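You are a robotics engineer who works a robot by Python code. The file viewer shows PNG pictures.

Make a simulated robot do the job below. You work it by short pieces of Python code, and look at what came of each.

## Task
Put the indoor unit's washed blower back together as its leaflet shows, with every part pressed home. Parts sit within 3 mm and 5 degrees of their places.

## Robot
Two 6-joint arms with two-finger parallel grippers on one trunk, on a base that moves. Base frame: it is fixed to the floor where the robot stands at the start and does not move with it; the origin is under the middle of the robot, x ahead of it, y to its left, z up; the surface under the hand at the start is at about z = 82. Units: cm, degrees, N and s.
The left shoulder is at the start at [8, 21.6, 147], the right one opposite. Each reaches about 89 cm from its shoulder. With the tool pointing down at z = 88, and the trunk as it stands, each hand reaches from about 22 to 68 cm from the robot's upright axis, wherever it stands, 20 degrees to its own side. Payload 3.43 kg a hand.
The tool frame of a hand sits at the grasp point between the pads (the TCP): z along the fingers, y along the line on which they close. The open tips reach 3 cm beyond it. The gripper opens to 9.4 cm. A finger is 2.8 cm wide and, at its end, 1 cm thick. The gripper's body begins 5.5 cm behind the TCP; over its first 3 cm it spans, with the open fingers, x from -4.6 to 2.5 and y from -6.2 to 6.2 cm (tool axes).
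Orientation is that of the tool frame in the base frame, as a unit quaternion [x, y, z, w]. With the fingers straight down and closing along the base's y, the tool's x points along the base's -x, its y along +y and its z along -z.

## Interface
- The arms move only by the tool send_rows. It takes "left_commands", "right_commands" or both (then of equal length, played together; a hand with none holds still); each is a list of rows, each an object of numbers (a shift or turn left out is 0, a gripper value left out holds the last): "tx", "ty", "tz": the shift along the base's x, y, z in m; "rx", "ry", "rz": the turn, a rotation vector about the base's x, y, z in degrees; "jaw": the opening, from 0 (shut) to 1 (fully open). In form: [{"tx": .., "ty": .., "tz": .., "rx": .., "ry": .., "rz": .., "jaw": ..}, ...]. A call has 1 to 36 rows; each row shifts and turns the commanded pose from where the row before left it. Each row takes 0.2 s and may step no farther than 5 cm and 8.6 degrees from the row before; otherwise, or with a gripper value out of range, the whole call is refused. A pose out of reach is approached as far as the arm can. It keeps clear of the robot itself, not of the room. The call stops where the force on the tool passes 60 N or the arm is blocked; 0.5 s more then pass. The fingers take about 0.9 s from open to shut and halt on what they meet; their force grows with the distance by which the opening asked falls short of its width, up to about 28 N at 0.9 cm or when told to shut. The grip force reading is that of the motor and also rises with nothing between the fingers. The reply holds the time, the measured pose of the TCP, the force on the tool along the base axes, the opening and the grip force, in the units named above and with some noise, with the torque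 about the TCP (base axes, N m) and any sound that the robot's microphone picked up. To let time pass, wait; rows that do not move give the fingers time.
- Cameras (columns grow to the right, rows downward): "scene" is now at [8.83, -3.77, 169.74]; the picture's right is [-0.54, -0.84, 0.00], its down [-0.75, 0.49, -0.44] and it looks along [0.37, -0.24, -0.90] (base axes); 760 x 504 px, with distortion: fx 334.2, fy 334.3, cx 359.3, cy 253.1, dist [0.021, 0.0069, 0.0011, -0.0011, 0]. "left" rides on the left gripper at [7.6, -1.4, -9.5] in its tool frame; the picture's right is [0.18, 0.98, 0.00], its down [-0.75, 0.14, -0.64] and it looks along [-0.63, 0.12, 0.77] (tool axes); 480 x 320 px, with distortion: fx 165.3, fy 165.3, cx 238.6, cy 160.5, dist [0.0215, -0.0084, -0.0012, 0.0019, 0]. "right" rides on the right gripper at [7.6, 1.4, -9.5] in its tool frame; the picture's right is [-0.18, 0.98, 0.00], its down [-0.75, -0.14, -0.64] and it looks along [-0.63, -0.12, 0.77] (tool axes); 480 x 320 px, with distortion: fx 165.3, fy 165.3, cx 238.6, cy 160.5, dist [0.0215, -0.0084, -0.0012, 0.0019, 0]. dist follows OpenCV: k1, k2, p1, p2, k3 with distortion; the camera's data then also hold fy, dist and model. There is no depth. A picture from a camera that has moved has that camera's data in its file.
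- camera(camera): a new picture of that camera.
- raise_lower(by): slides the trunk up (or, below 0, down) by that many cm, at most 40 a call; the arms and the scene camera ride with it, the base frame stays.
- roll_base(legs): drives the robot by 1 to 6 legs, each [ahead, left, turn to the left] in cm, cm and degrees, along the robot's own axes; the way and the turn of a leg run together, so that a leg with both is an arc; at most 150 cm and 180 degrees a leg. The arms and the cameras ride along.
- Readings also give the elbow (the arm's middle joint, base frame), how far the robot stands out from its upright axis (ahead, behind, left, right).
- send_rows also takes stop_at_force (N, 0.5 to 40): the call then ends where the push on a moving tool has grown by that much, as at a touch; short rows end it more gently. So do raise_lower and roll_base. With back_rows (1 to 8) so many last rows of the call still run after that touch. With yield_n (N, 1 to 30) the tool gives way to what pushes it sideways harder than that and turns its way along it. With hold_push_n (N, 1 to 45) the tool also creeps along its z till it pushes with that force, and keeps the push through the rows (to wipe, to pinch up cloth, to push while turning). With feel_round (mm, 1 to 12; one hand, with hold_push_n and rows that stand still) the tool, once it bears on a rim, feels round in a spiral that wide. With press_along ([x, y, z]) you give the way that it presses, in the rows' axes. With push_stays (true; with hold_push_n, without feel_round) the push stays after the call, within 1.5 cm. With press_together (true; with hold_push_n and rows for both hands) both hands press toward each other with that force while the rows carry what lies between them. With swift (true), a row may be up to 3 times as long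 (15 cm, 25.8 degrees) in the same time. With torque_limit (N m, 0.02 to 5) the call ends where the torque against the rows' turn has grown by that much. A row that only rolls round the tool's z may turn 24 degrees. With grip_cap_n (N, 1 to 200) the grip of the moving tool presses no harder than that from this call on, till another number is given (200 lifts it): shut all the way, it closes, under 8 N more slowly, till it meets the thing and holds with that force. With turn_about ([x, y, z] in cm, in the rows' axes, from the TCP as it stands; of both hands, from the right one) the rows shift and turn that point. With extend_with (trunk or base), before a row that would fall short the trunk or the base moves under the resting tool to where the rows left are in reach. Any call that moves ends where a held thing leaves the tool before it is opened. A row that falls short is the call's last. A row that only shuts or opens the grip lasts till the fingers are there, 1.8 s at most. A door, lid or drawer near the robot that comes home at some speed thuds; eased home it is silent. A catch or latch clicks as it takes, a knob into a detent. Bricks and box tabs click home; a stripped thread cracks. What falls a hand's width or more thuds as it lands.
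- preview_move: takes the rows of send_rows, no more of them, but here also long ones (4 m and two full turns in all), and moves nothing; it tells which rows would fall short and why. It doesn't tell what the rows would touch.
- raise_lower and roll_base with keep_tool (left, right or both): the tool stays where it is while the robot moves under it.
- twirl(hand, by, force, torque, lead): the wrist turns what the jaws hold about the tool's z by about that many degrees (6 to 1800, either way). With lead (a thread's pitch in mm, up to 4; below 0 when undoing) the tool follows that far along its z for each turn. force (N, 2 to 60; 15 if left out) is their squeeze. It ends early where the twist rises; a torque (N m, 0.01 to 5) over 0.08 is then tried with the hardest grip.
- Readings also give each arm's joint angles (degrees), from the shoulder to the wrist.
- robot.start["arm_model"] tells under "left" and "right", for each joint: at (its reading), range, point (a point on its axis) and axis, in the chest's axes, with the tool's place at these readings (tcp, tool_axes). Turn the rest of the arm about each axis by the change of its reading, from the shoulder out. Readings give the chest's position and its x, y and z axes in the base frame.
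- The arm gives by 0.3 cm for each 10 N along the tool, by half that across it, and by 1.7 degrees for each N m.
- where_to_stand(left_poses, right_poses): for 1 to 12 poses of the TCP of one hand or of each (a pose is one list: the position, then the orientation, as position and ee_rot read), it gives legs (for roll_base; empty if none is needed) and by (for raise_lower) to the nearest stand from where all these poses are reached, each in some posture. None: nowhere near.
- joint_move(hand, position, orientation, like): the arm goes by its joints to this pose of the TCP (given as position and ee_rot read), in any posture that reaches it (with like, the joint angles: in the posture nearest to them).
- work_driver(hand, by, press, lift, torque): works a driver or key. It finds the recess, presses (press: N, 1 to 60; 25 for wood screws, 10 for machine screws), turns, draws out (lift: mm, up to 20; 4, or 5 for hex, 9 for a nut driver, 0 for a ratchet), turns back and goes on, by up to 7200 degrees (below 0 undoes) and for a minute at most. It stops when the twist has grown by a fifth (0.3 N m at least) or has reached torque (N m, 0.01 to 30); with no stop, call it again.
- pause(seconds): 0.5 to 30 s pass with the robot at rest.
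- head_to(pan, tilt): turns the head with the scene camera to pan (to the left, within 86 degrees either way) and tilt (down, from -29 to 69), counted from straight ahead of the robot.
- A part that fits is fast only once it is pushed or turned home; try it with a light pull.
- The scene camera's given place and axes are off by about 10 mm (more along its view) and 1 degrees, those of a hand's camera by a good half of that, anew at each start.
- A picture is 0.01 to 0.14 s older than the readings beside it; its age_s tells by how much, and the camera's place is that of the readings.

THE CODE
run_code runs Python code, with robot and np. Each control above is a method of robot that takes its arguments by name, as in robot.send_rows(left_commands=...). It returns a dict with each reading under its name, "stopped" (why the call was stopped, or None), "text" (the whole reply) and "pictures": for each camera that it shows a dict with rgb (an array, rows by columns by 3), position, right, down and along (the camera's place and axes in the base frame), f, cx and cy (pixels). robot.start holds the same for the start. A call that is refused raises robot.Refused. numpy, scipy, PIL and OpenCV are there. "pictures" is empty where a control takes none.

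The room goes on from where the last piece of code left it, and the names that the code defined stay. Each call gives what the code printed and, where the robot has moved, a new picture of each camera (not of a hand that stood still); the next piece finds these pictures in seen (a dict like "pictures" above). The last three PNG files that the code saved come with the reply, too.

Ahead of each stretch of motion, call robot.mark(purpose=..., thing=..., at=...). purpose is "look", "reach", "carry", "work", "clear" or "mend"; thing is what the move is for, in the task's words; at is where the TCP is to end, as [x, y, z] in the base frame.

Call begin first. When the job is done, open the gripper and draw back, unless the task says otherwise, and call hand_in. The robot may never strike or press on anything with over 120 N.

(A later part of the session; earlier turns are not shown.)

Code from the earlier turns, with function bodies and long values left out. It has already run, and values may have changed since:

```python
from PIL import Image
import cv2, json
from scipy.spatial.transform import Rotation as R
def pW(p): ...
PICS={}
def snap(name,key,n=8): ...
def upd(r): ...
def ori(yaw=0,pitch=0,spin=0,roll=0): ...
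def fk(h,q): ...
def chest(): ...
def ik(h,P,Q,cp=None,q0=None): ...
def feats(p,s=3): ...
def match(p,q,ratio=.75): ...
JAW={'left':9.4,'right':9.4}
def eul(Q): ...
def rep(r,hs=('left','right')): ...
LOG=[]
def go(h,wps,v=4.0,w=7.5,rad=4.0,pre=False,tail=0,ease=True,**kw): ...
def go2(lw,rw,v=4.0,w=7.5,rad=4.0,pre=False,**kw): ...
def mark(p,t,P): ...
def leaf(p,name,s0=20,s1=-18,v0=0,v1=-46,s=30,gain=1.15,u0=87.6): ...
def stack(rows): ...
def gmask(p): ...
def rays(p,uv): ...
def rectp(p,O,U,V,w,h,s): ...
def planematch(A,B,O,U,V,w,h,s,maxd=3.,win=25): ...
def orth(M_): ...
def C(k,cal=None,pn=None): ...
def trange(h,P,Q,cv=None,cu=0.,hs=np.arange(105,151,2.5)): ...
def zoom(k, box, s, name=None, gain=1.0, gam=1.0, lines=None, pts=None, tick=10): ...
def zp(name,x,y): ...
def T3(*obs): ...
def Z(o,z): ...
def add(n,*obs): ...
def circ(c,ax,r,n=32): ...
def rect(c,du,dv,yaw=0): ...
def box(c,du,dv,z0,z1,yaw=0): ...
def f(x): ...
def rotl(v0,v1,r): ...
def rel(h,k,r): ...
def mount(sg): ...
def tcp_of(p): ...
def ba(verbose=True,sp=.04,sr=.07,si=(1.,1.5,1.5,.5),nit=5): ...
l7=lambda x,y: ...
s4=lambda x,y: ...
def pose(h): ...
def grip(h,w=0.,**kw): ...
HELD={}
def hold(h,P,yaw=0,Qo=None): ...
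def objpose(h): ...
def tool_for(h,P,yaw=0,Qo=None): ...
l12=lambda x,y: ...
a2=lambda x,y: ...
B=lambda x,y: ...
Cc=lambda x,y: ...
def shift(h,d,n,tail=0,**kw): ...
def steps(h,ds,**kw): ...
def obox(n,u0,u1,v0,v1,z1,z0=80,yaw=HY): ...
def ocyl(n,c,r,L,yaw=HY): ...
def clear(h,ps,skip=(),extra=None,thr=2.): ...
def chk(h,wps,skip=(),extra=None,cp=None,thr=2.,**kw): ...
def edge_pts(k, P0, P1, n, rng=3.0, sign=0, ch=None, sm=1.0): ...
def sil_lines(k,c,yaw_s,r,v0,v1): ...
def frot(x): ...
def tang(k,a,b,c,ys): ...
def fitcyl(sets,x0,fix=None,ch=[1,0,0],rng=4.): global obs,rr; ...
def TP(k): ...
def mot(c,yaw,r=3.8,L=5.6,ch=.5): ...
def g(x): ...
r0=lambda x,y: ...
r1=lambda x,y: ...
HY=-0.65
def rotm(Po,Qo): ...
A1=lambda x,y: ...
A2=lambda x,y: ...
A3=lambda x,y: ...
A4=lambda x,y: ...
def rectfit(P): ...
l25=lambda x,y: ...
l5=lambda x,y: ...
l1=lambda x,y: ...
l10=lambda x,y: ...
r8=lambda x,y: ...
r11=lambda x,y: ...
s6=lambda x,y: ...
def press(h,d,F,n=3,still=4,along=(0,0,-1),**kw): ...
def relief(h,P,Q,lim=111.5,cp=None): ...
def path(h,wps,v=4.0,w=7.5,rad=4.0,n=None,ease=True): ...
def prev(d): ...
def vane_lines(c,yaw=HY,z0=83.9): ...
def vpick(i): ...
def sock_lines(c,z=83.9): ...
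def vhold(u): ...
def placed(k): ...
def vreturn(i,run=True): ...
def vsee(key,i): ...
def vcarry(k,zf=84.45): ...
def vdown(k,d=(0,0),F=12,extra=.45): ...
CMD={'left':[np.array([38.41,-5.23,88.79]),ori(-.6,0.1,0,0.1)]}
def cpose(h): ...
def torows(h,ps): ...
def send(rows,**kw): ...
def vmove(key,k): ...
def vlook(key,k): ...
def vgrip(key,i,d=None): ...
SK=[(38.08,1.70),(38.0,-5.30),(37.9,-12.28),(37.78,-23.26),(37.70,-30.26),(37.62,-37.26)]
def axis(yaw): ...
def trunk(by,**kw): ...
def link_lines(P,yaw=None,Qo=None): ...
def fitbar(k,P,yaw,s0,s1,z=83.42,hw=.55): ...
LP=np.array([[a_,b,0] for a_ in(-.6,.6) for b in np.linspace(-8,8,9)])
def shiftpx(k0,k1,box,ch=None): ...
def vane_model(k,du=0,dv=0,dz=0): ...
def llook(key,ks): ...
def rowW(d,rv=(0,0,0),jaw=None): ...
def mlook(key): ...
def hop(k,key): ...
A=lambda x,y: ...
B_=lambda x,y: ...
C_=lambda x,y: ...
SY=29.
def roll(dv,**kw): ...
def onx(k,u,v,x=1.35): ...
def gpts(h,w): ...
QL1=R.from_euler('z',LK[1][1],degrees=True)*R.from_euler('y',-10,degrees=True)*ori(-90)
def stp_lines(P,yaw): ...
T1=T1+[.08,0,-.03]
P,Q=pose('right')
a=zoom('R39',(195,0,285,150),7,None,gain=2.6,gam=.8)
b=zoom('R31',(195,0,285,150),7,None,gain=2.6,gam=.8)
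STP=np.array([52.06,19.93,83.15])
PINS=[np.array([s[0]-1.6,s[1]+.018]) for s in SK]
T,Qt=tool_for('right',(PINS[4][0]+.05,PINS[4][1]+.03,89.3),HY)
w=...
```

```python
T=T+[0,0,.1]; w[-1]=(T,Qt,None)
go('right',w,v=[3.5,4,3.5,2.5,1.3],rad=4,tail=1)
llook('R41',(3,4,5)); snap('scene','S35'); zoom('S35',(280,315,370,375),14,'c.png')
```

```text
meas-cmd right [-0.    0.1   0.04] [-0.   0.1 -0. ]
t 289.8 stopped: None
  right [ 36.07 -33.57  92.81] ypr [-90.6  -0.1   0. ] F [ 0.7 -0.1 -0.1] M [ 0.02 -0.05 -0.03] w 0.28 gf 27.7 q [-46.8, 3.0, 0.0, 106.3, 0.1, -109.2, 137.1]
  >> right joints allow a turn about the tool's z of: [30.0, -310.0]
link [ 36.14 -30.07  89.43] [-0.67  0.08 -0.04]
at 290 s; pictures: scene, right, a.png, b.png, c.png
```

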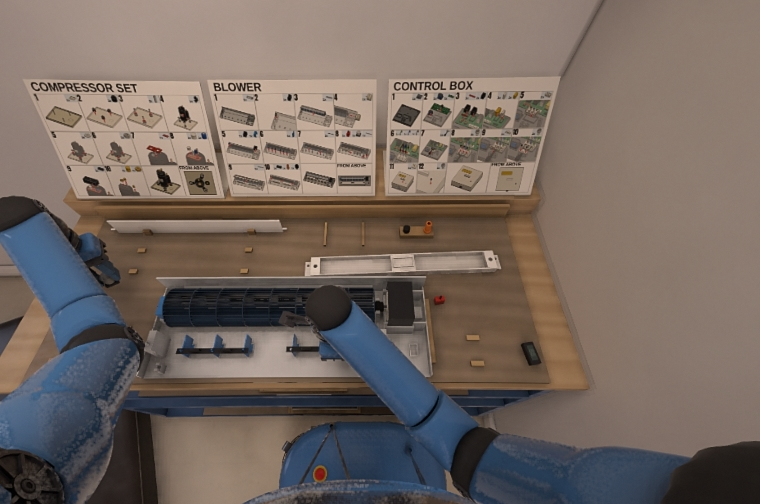

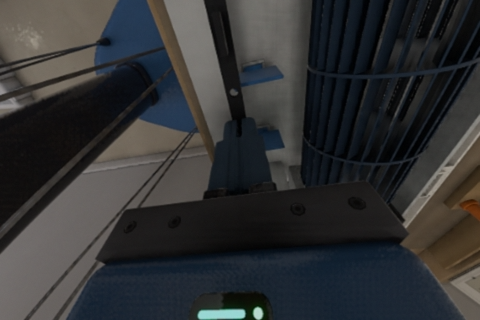

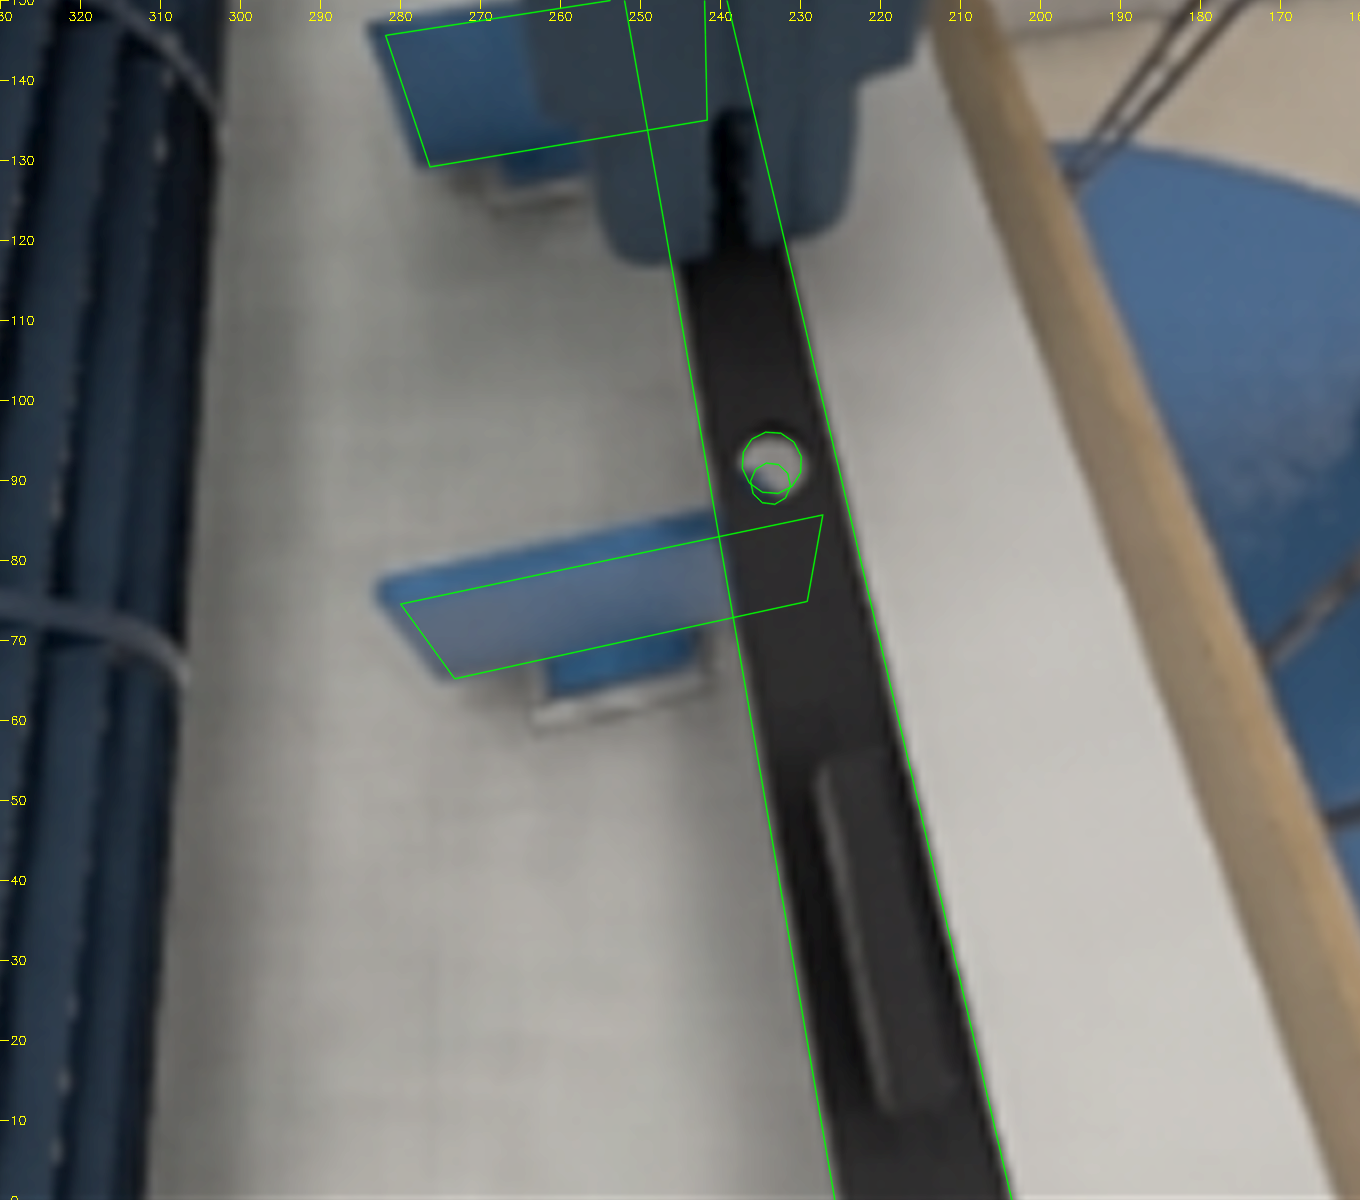

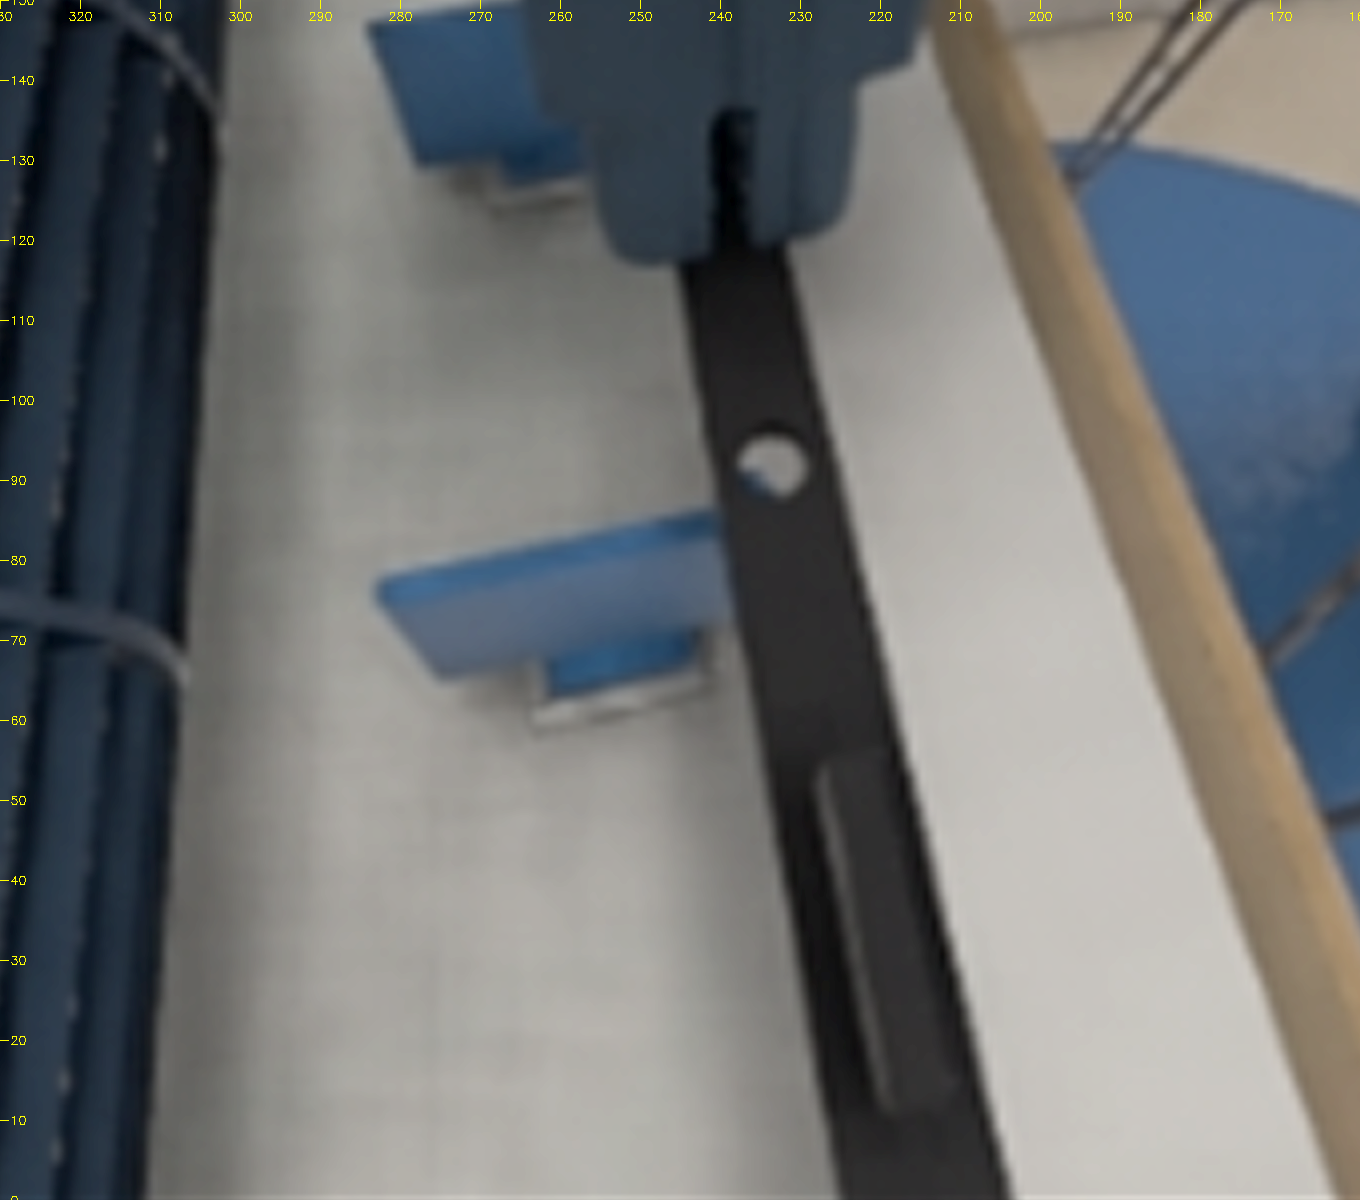

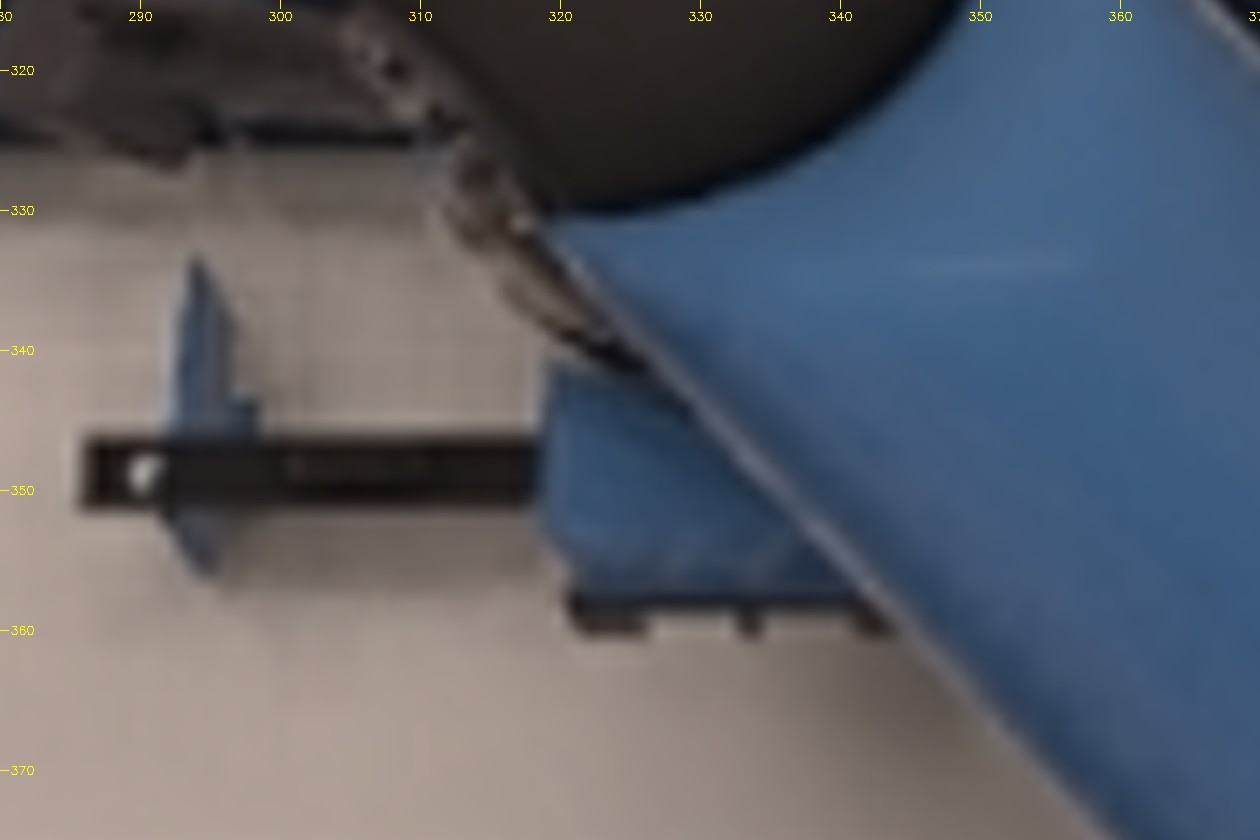

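```python
B_=lambda x,y:zp('b.png',x,y);C_=lambda x,y:zp('c.png',x,y)
print('v4 far top',Z(B_(377,586),87.8),'far bottom',Z(B_(441,682),84.28),'foot',Z(B_(548,698),84.0),Z(B_(697,668),84.0))
print('v5 far top',Z(B_(367,23),87.8),'far bottom',Z(B_(415,166),84.28),'foot',Z(B_(500,188),84.0))
Po,Qo=objpose('right'); Pn,yn=fitbar('R41',Po,-.7,-1.5,4.5,z=Po[2]+.3); print(Pn,Z(B_(773,465),Po[2]+.2))
print('scene: hole',Z(C_(150,473),89.6),'bar end',Z(C_(82,437),89.73),Z(C_(78,510),89.5),'bar at finger',Z(C_(540,437),89.73),Z(C_(535,508),89.5),'v3 far top',Z(C_(197,254),87.8),'near bottom',Z(C_(206,577),84.28))
```

```text
v4 far top [ 40.12 -30.31  87.8 ] far bottom [ 40.06 -30.09  84.28] foot [ 38.85 -29.71  84.  ] [ 37.02 -29.66  84.  ]
v5 far top [ 40.03 -37.39  87.8 ] far bottom [ 40.02 -37.2   84.28] foot [ 38.79 -36.71  84.  ]
1 39 [0.001 0.57 ]
-1 40 [-0.    -0.604]
width 1.17 offset -0.02 yaw -0.71
[ 36.12722548 -30.07036394  89.4335574 ] [ 36.13 -30.07  89.63]
scene: hole [ 35.98 -23.2   89.6 ] bar end [ 36.53 -22.09  89.73] [ 35.44 -22.1   89.5 ] bar at finger [ 36.42 -29.37  89.73] [ 35.37 -29.33  89.5 ] v3 far top [ 40.1  -23.24  87.8 ] near bottom [ 35.72 -23.2   84.28]
at 290 s; pictures: none, as the robot has not moved
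```

```python
mark('work','link bar',(36.2,-33.72,91.3))
r=send({'right':[rowW((.14,-.13,-.15))]+[rowW((0,0,-.22))]*9},stop_at_force=4.5)
llook('R42',(3,4,5)); snap('scene','S36'); zoom('S36',(280,315,370,375),14,'c.png')
```

```text
meas-cmd right [-0.06 -0.03  0.  ] [-0.   0.1 -0. ]
t 292.1 stopped: stopped in row 9 (right hand): the force on the tool changed by as much as was asked; the commanded pose now lies on the row's line, as far along as the tool got
  right [ 36.16 -33.83  91.48] ypr [-90.6  -0.1  -0. ] F [0.1 1.2 0.7] M [ 0.    0.   -0.03] w 0.28 gf 27.8 q [-46.4, 2.5, 0.0, 104.4, 0.1, -106.8, 136.6]
  >> right joints allow a turn about the tool's z of: [30.0, -300.0]
  >> heard: pop
  >> stopped in row 9 (right hand): the force on the tool changed by as much as was asked; the commanded pose now lies on the row's line, as far along as the tool got
link [ 36.23 -30.33  88.1 ] [-0.66  0.12 -0.02]
at 292 s; pictures: scene, right, a.png, b.png, c.png
```

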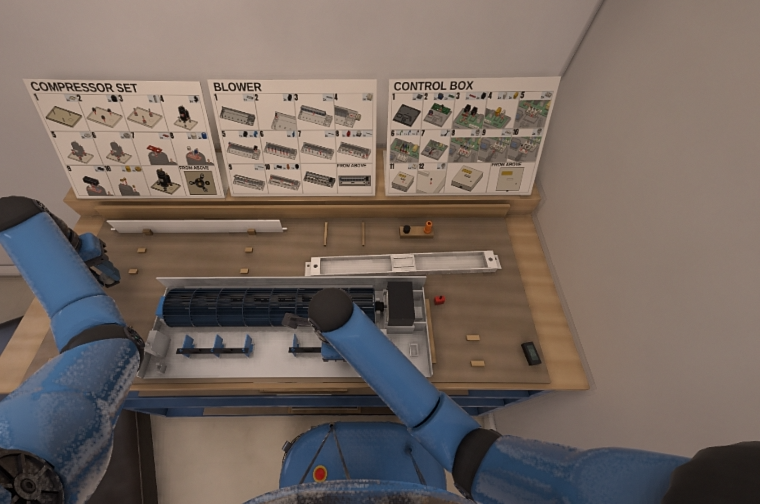

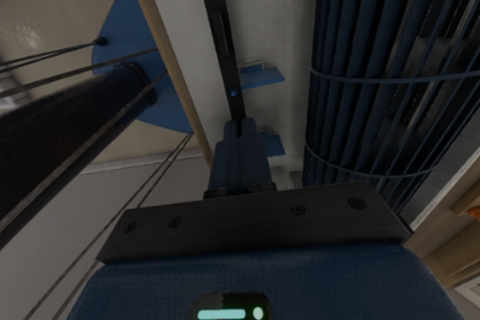

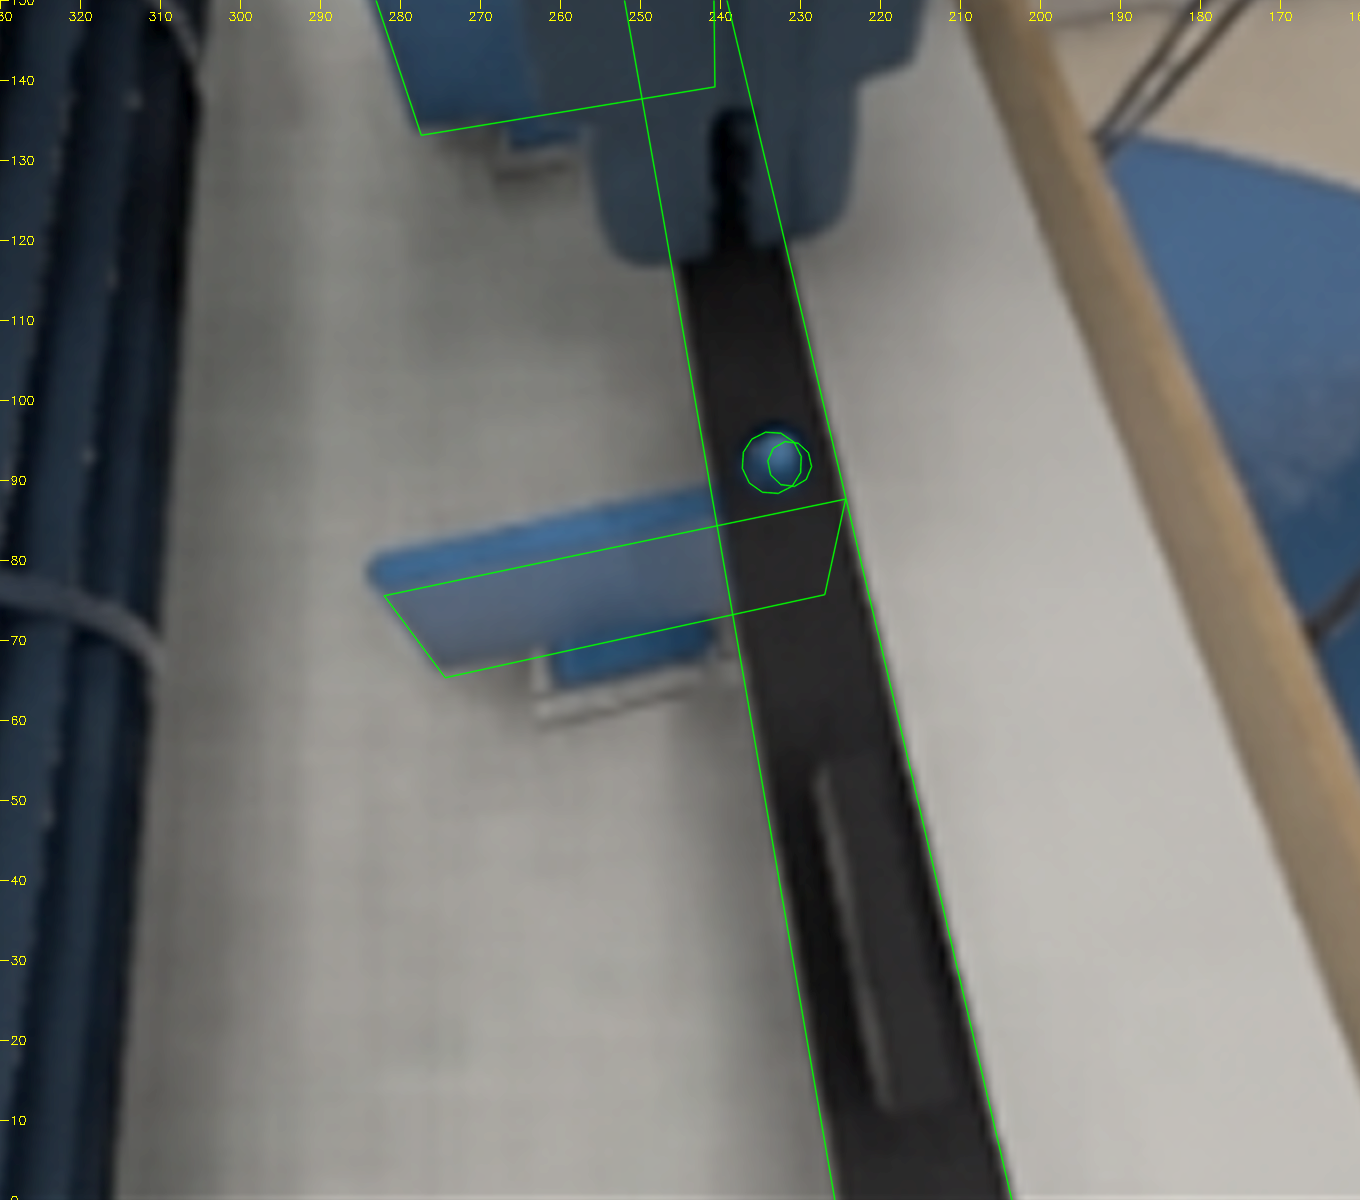

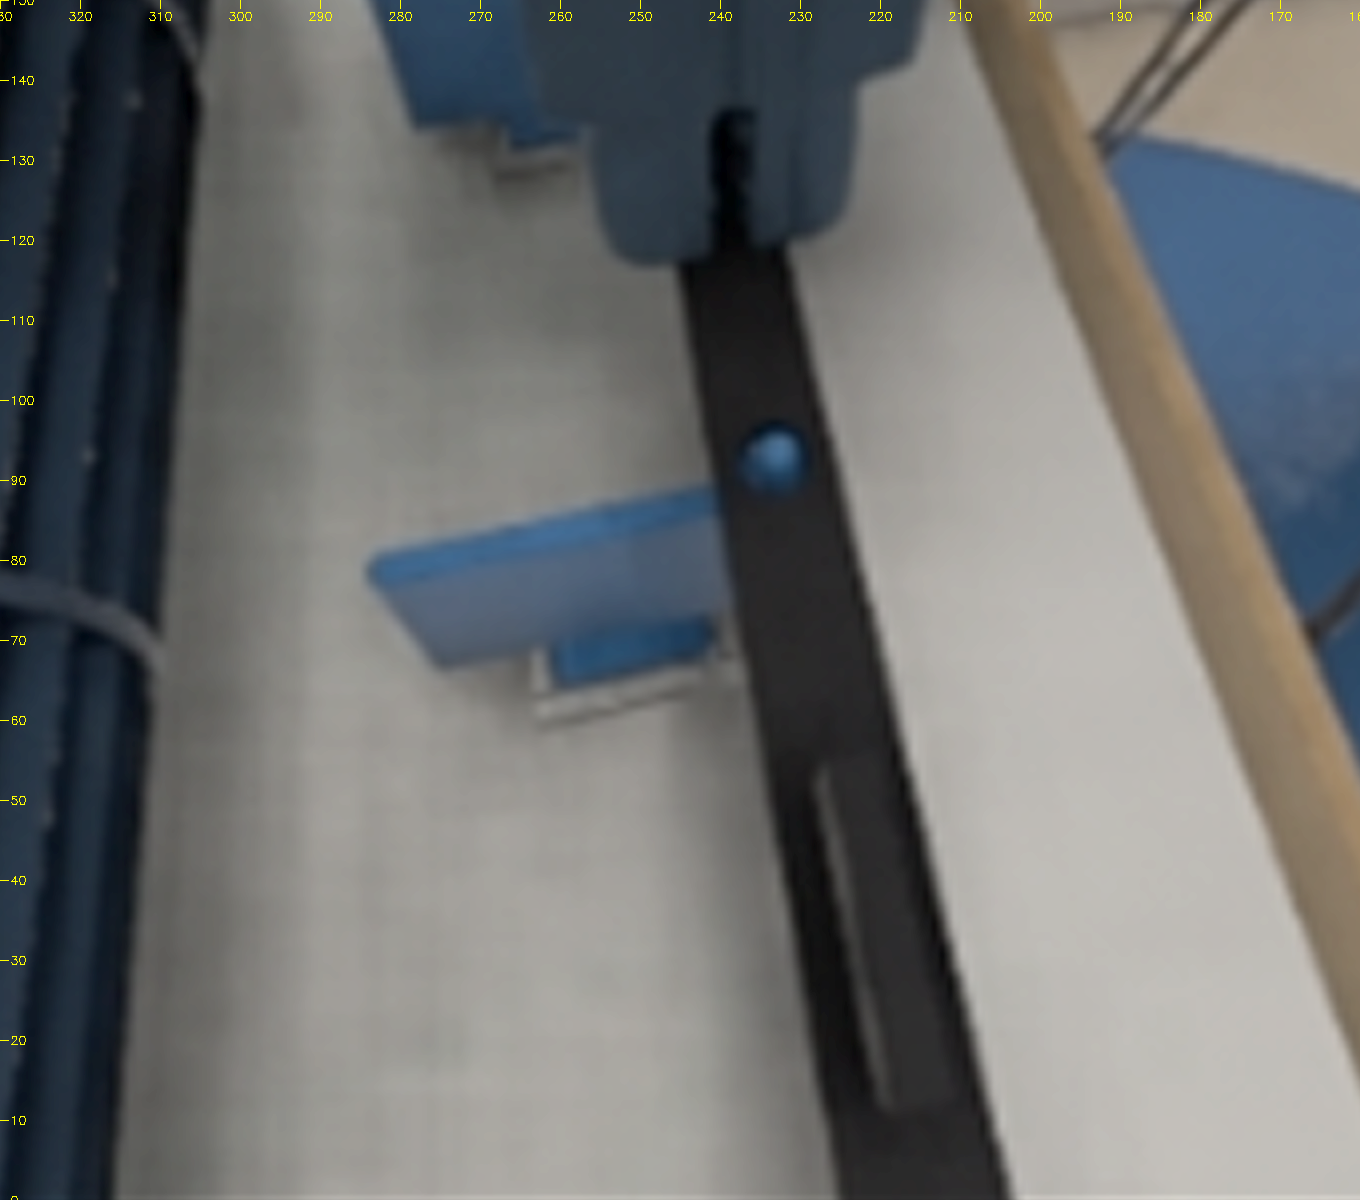

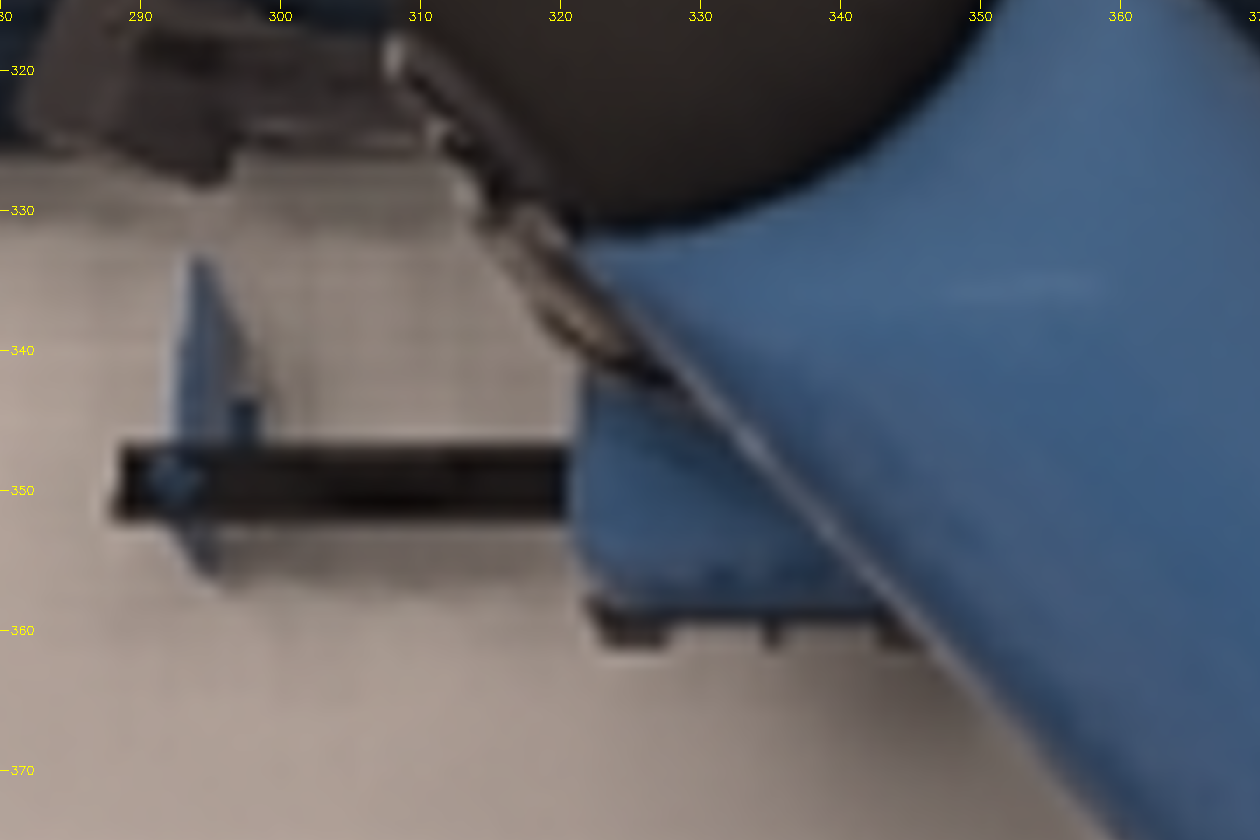

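```python
obox('link1',35.6,36.9,-38.3,-22.2,89.2,87.8)
SKR={3:(37.97,-23.27),4:(37.89,-30.28),5:(37.82,-37.3)}
for k in SKR: SK[k]=SKR[k]
P0,Q0=cpose('right'); T=np.array([SK[3][0]+.88,SK[3][1],89.25])
w=[(P0+[0,0,2.6],Q0,2.0),(np.array([38.2,-27,94.3]),ori(-35),2.4),(T+[0,0,4.2],ori(HY),2.4),(T,ori(HY),2.4)]
JAW['right']=2.0; chk('right',w,v=[1.5,2.5,2.5,1.3],w=8.3,rad=1.2,thr=2); go('right',w,v=[1.5,2.5,2.5,1.3],w=8.3,rad=1.2,pre=True)
mark('mend','vane',T)
r=send({'right':[{'jaw':2.0/9.4}]+torows('right',path('right',w,[1.5,2.5,2.5,1.3],8.3,1.2))})
def rlook(key,k):
    snap('right',key); P,Q=pose('right')
    zoom(key,(195,70,275,165),10,'a.png',gain=2.0,gam=.8,lines=vane_model(k),pts=[(P[0]+du,P[1]+du*np.tan(np.radians(HY)),87.8) for du in(-1,0,1,1.3)]+[(SK[k][0]-2.2,P[1]+.03,84.28)])
rlook('R43',3)
```

```text
right 17 rows; short: [] end q [-53.   17.7   0.   80.3   0.  -98.   53.3] clear {'p4': (1.83, 0, 'finger'), 'p5': (1.64, 0, 'finger'), 'link1': (0.3, 0, 'finger'), 'rotor': (1.41, 16, 'finger'), 'p3': (0.8, 16, 'finger')}
17 every row is in reach
  meas-cmd right [-0.11 -0.14 -0.06] [ 0.2  0.3 -0.3]
t 296.4 stopped: None
  right [ 38.74 -23.41  89.19] ypr [-1.  -0.3  0.2] F [-0.6 -0.8  0.1] M [ 0.02 -0.02  0.01] w 2.4 gf 0.1 q [-52.9, 17.4, 0.0, 81.0, 0.3, -98.3, 53.5]
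  >> right joints allow a turn about the tool's z of: [110.0, -220.0]
  >> heard: pop, pop
at 296 s; pictures: scene, right, a.png
```

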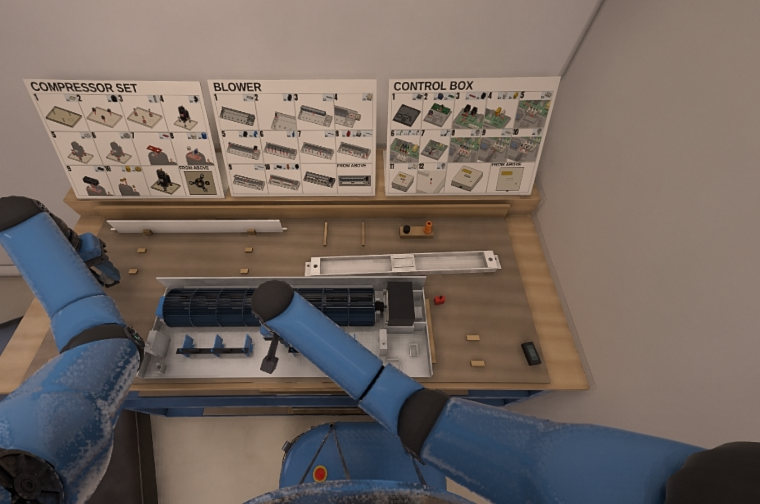

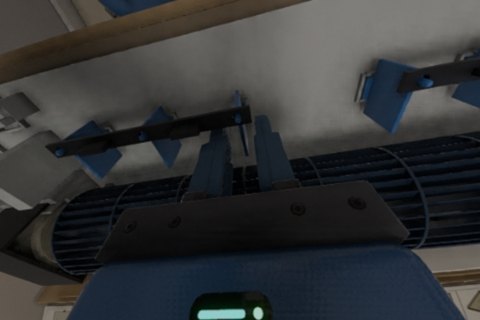

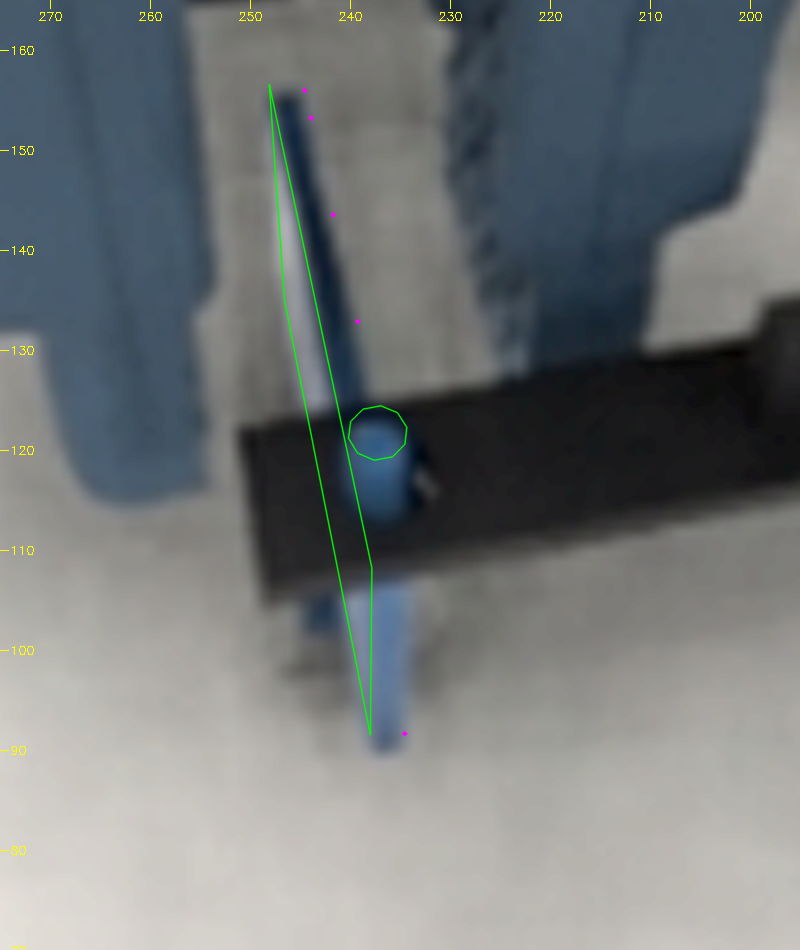

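```python
r=send({'right':[rowW((0,.12,0),(0,0,.2)),rowW((0,0,0),jaw=0.),{'jaw':0.}]})
rlook('R44',3)
```

```text
meas-cmd right [-0.08 -0.09 -0.11] [0.2 0.3 0.1]
t 297.4 stopped: None
  right [ 38.77 -23.24  89.14] ypr [-0.3 -0.3  0.2] F [0.1 0.9 0.3] M [0.   0.04 0.  ] w 0.21 gf 27.7 q [-53.0, 17.5, 0.0, 80.7, 0.3, -98.2, 53.1]
  >> right joints allow a turn about the tool's z of: [110.0, -220.0]
  >> heard: snap
at 297 s; pictures: scene, right, a.png
```

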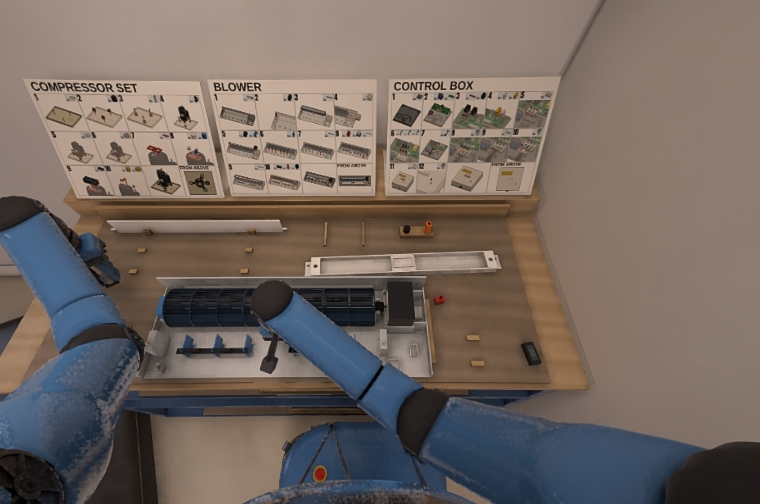

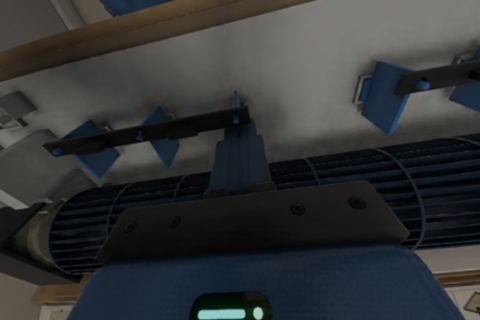

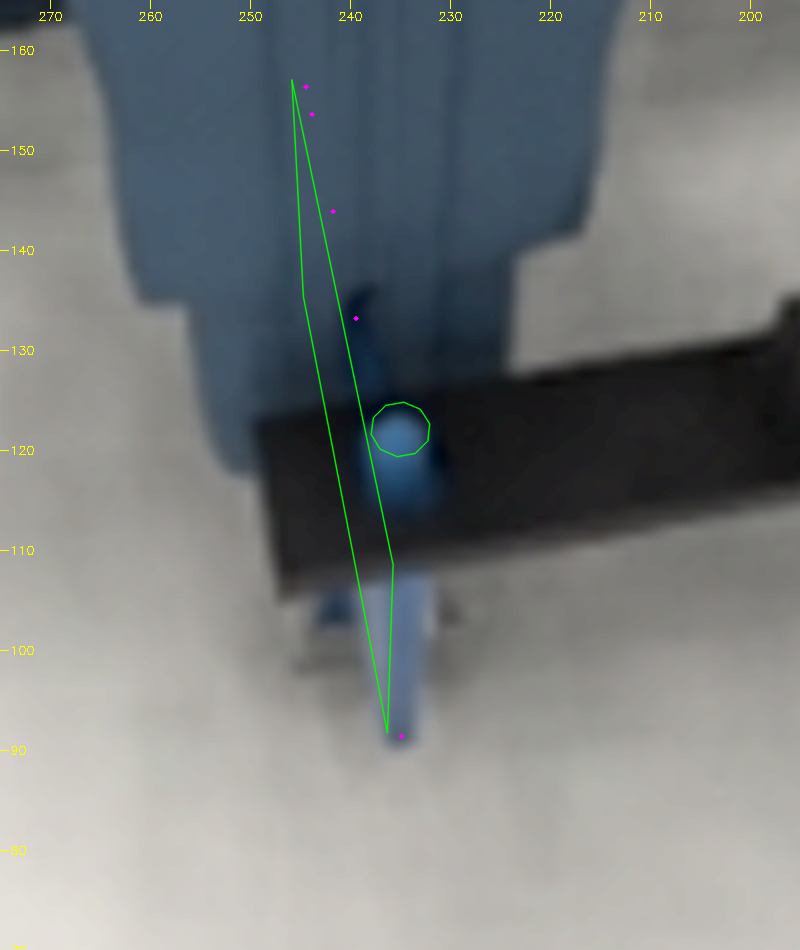

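```python
CMD['right'][0]+=[-.08,-.08,-.08]
def rhop(k,key):
    P0,Q0=cpose('right'); T=np.array([SK[k][0]+.85,SK[k][1]+.02,89.2])
    w=[(P0+[0,0,3.6],ori(HY),2.4),(T+[0,0,3.6],ori(HY),2.4),(T,ori(HY),2.4)]
    JAW['right']=2.4; mark('mend','vane',T)
    send({'right':[{'jaw':2.4/9.4}]+torows('right',path('right',w,[1.8,2.6,1.4],7.5,1.2))})
    rlook(key,k)
    def blue(k_): 
        im=PICS[k_]['rgb'].astype(np.float32); return cv2.resize((im[...,2]-im[...,0])/(im.sum(2)+30),None,fx=8,fy=8,interpolation=cv2.INTER_CUBIC)
    A=blue('R44')[85*8:98*8,229*8:242*8]; Bm=blue(key)[79*8:104*8,223*8:248*8]
    m=cv2.matchTemplate(Bm,A,cv2.TM_CCOEFF_NORMED); y,x=np.unravel_index(m.argmax(),m.shape); dx,dy=x/8-6,y/8-6
    dv=(dx-.19*dy)/10.3; print('match',m.max().round(2),dx,dy,'vane is left by',round(dv,2)); return dv
dv=rhop(4,'R45')
if abs(dv)<.3 and 'heard' not in LOG[-1]:
    r=send({'right':[rowW((0,.8*dv,0),jaw=0.),{'jaw':0.}]})
```

```text
meas-cmd right [0.06 0.23 0.11] [ 0.2  0.1 -0. ]
t 300.7 stopped: None
  right [ 38.8  -30.03  89.31] ypr [-0.7 -0.1  0.2] F [0.2 0.1 0.9] M [-0.01 -0.   -0.04] w 2.39 gf 0.1 q [-47.3, 9.0, 0.0, 92.6, 0.1, -101.5, 47.8]
  >> right joints allow a turn about the tool's z of: [120.0, -220.0]
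match 0.99 -2.125 -1.375 vane is left by -0.18
  meas-cmd right [0.07 0.17 0.07] [ 0.1  0.1 -0. ]
t 301.5 stopped: None
  right [ 38.81 -30.23  89.27] ypr [-0.7 -0.1  0.1] F [-0.   0.2  0.8] M [0.   0.   0.01] w 0.21 gf 27.8 q [-47.1, 8.8, 0.0, 92.7, 0.1, -101.5, 47.6]
  >> right joints allow a turn about the tool's z of: [120.0, -220.0]
at 302 s; pictures: scene, right, a.png
```

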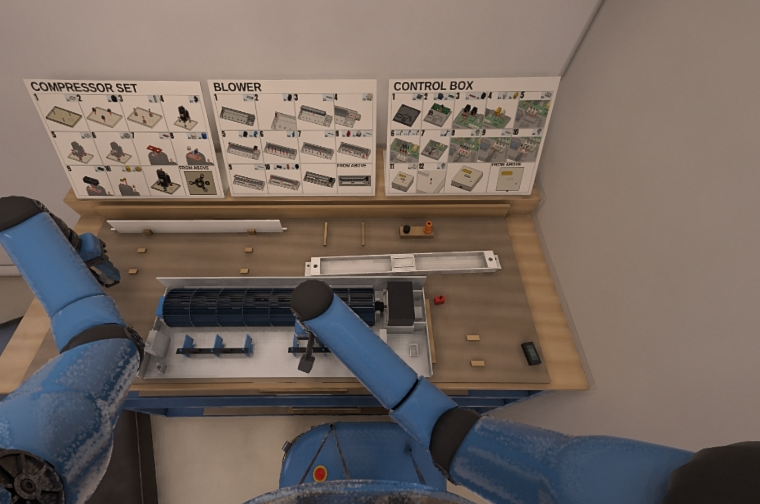

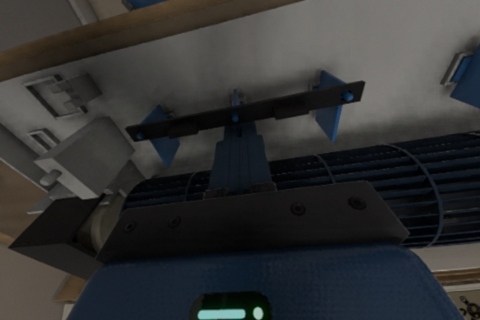

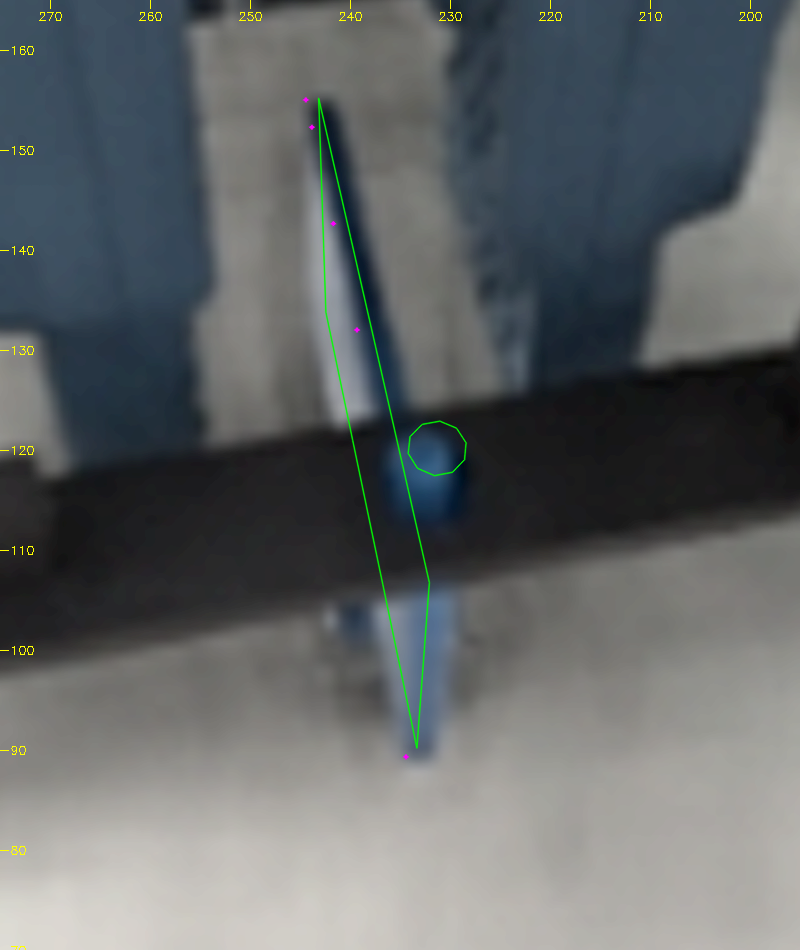

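```python
r=send({'right':[rowW((0,0,-.2))]*5},stop_at_force=10)
```

```text
meas-cmd right [0.07 0.22 0.  ] [ 0.1  0.1 -0. ]
t 302.7 stopped: stopped in row 4 (right hand): the force on the tool changed by as much as was asked; the commanded pose now lies on the row's line, as far along as the tool got
  right [ 38.81 -30.19  89.27] ypr [-0.7 -0.1  0.1] F [-0.7  0.3  0.3] M [ 0.02 -0.01 -0.01] w 0.2 gf 28.1 q [-47.2, 8.9, 0.0, 92.7, 0.1, -101.6, 47.6]
  >> right joints allow a turn about the tool's z of: [120.0, -220.0]
  >> stopped in row 4 (right hand): the force on the tool changed by as much as was asked; the commanded pose now lies on the row's line, as far along as the tool got
at 303 s; pictures: scene
```

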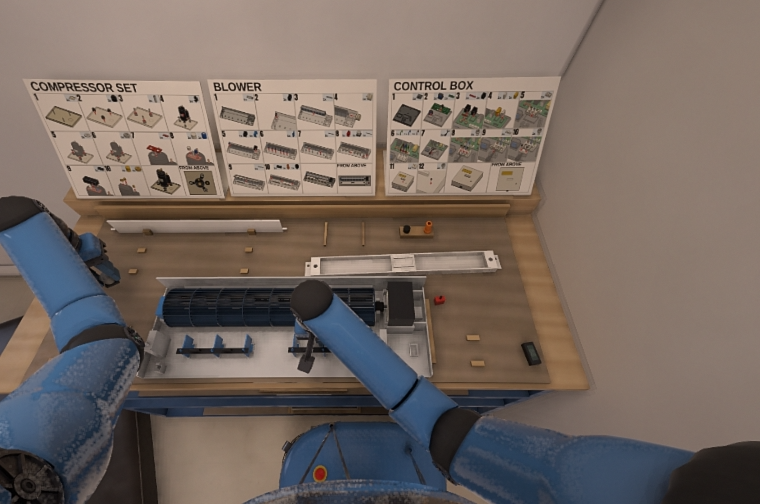

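```python
snap('right','R46')
r=send({'right':[{'jaw':1.4/9.4}]+[rowW((0,0,0))]*2})
snap('right','R47')
r=send({'right':[{'jaw':0.}]})
snap('right','R48')
Image.fromarray(stack([[zoom(k,(215,80,260,160),8,None,gain=2.0,gam=.8) for k in('R44','R46','R47','R48')]])).save('a.png')
```

```text
meas-cmd right [-0.18  0.21 -0.08] [ 0.1  0.  -0.1]
t 303.9 stopped: None
  right [ 38.56 -30.19  89.19] ypr [-0.8 -0.   0.1] F [-0.2 -0.1 -0.1] M [ 0.03 -0.    0.03] w 1.42 gf 0.1 q [-47.2, 8.6, 0.0, 93.0, 0.1, -101.5, 47.6]
  >> right joints allow a turn about the tool's z of: [120.0, -220.0]
  meas-cmd right [-0.02  0.13 -0.04] [ 0.2  0.  -0.1]
t 305.0 stopped: None
  right [ 38.72 -30.28  89.23] ypr [-0.7 -0.   0.2] F [ 1.7  1.1 -0.1] M [ 0.02 -0.02  0.  ] w 0.17 gf 28.3 q [-47.2, 8.7, 0.0, 92.9, 0.1, -101.4, 47.6]
  >> right joints allow a turn about the tool's z of: [120.0, -220.0]
  >> heard: snap
at 305 s; pictures: scene, a.png
```

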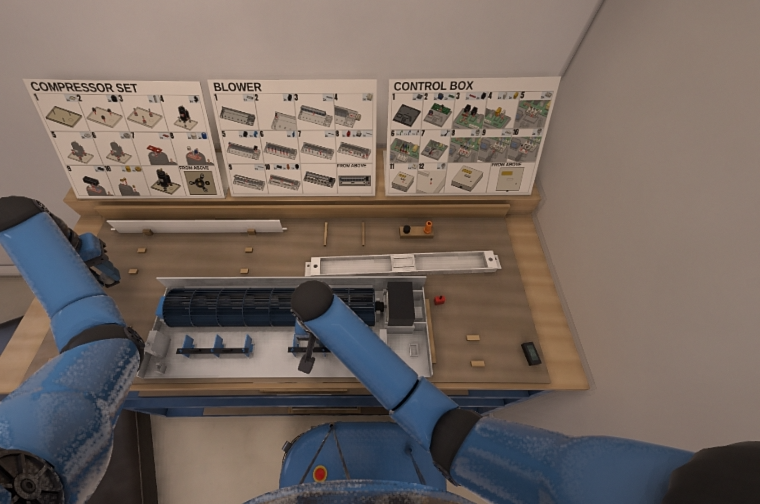

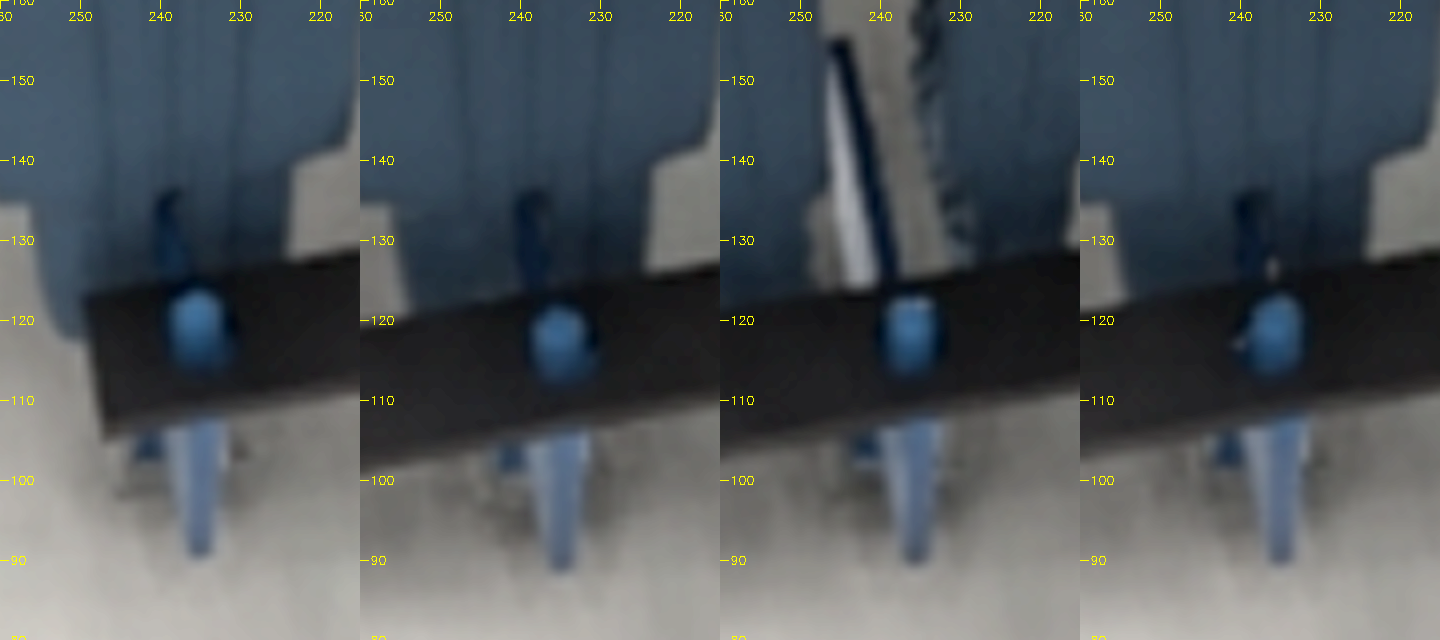

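```python
CMD['right'][0]+=[-.02,.15,0]
dv=rhop(5,'R49')
if abs(dv)<.3 and 'heard' not in LOG[-1]:
    r=send({'right':[rowW((0,.8*dv,0),jaw=0.),{'jaw':0.}]})
```

```text
meas-cmd right [ 0.09 -0.15  0.19] [ 0.2  0.  -0.1]
t 308.3 stopped: None
  right [ 38.76 -37.43  89.39] ypr [-0.7 -0.1  0.2] F [ 0.1  0.3 -0.2] M [0.01 0.   0.03] w 2.41 gf 0.1 q [-39.3, 1.2, 0.0, 102.2, 0.1, -103.3, 39.7]
  >> right joints allow a turn about the tool's z of: [130.0, -210.0]
  >> heard: pop
match 1.0 1.75 -4.125 vane is left by 0.25
at 308 s; pictures: scene, right, a.png
```

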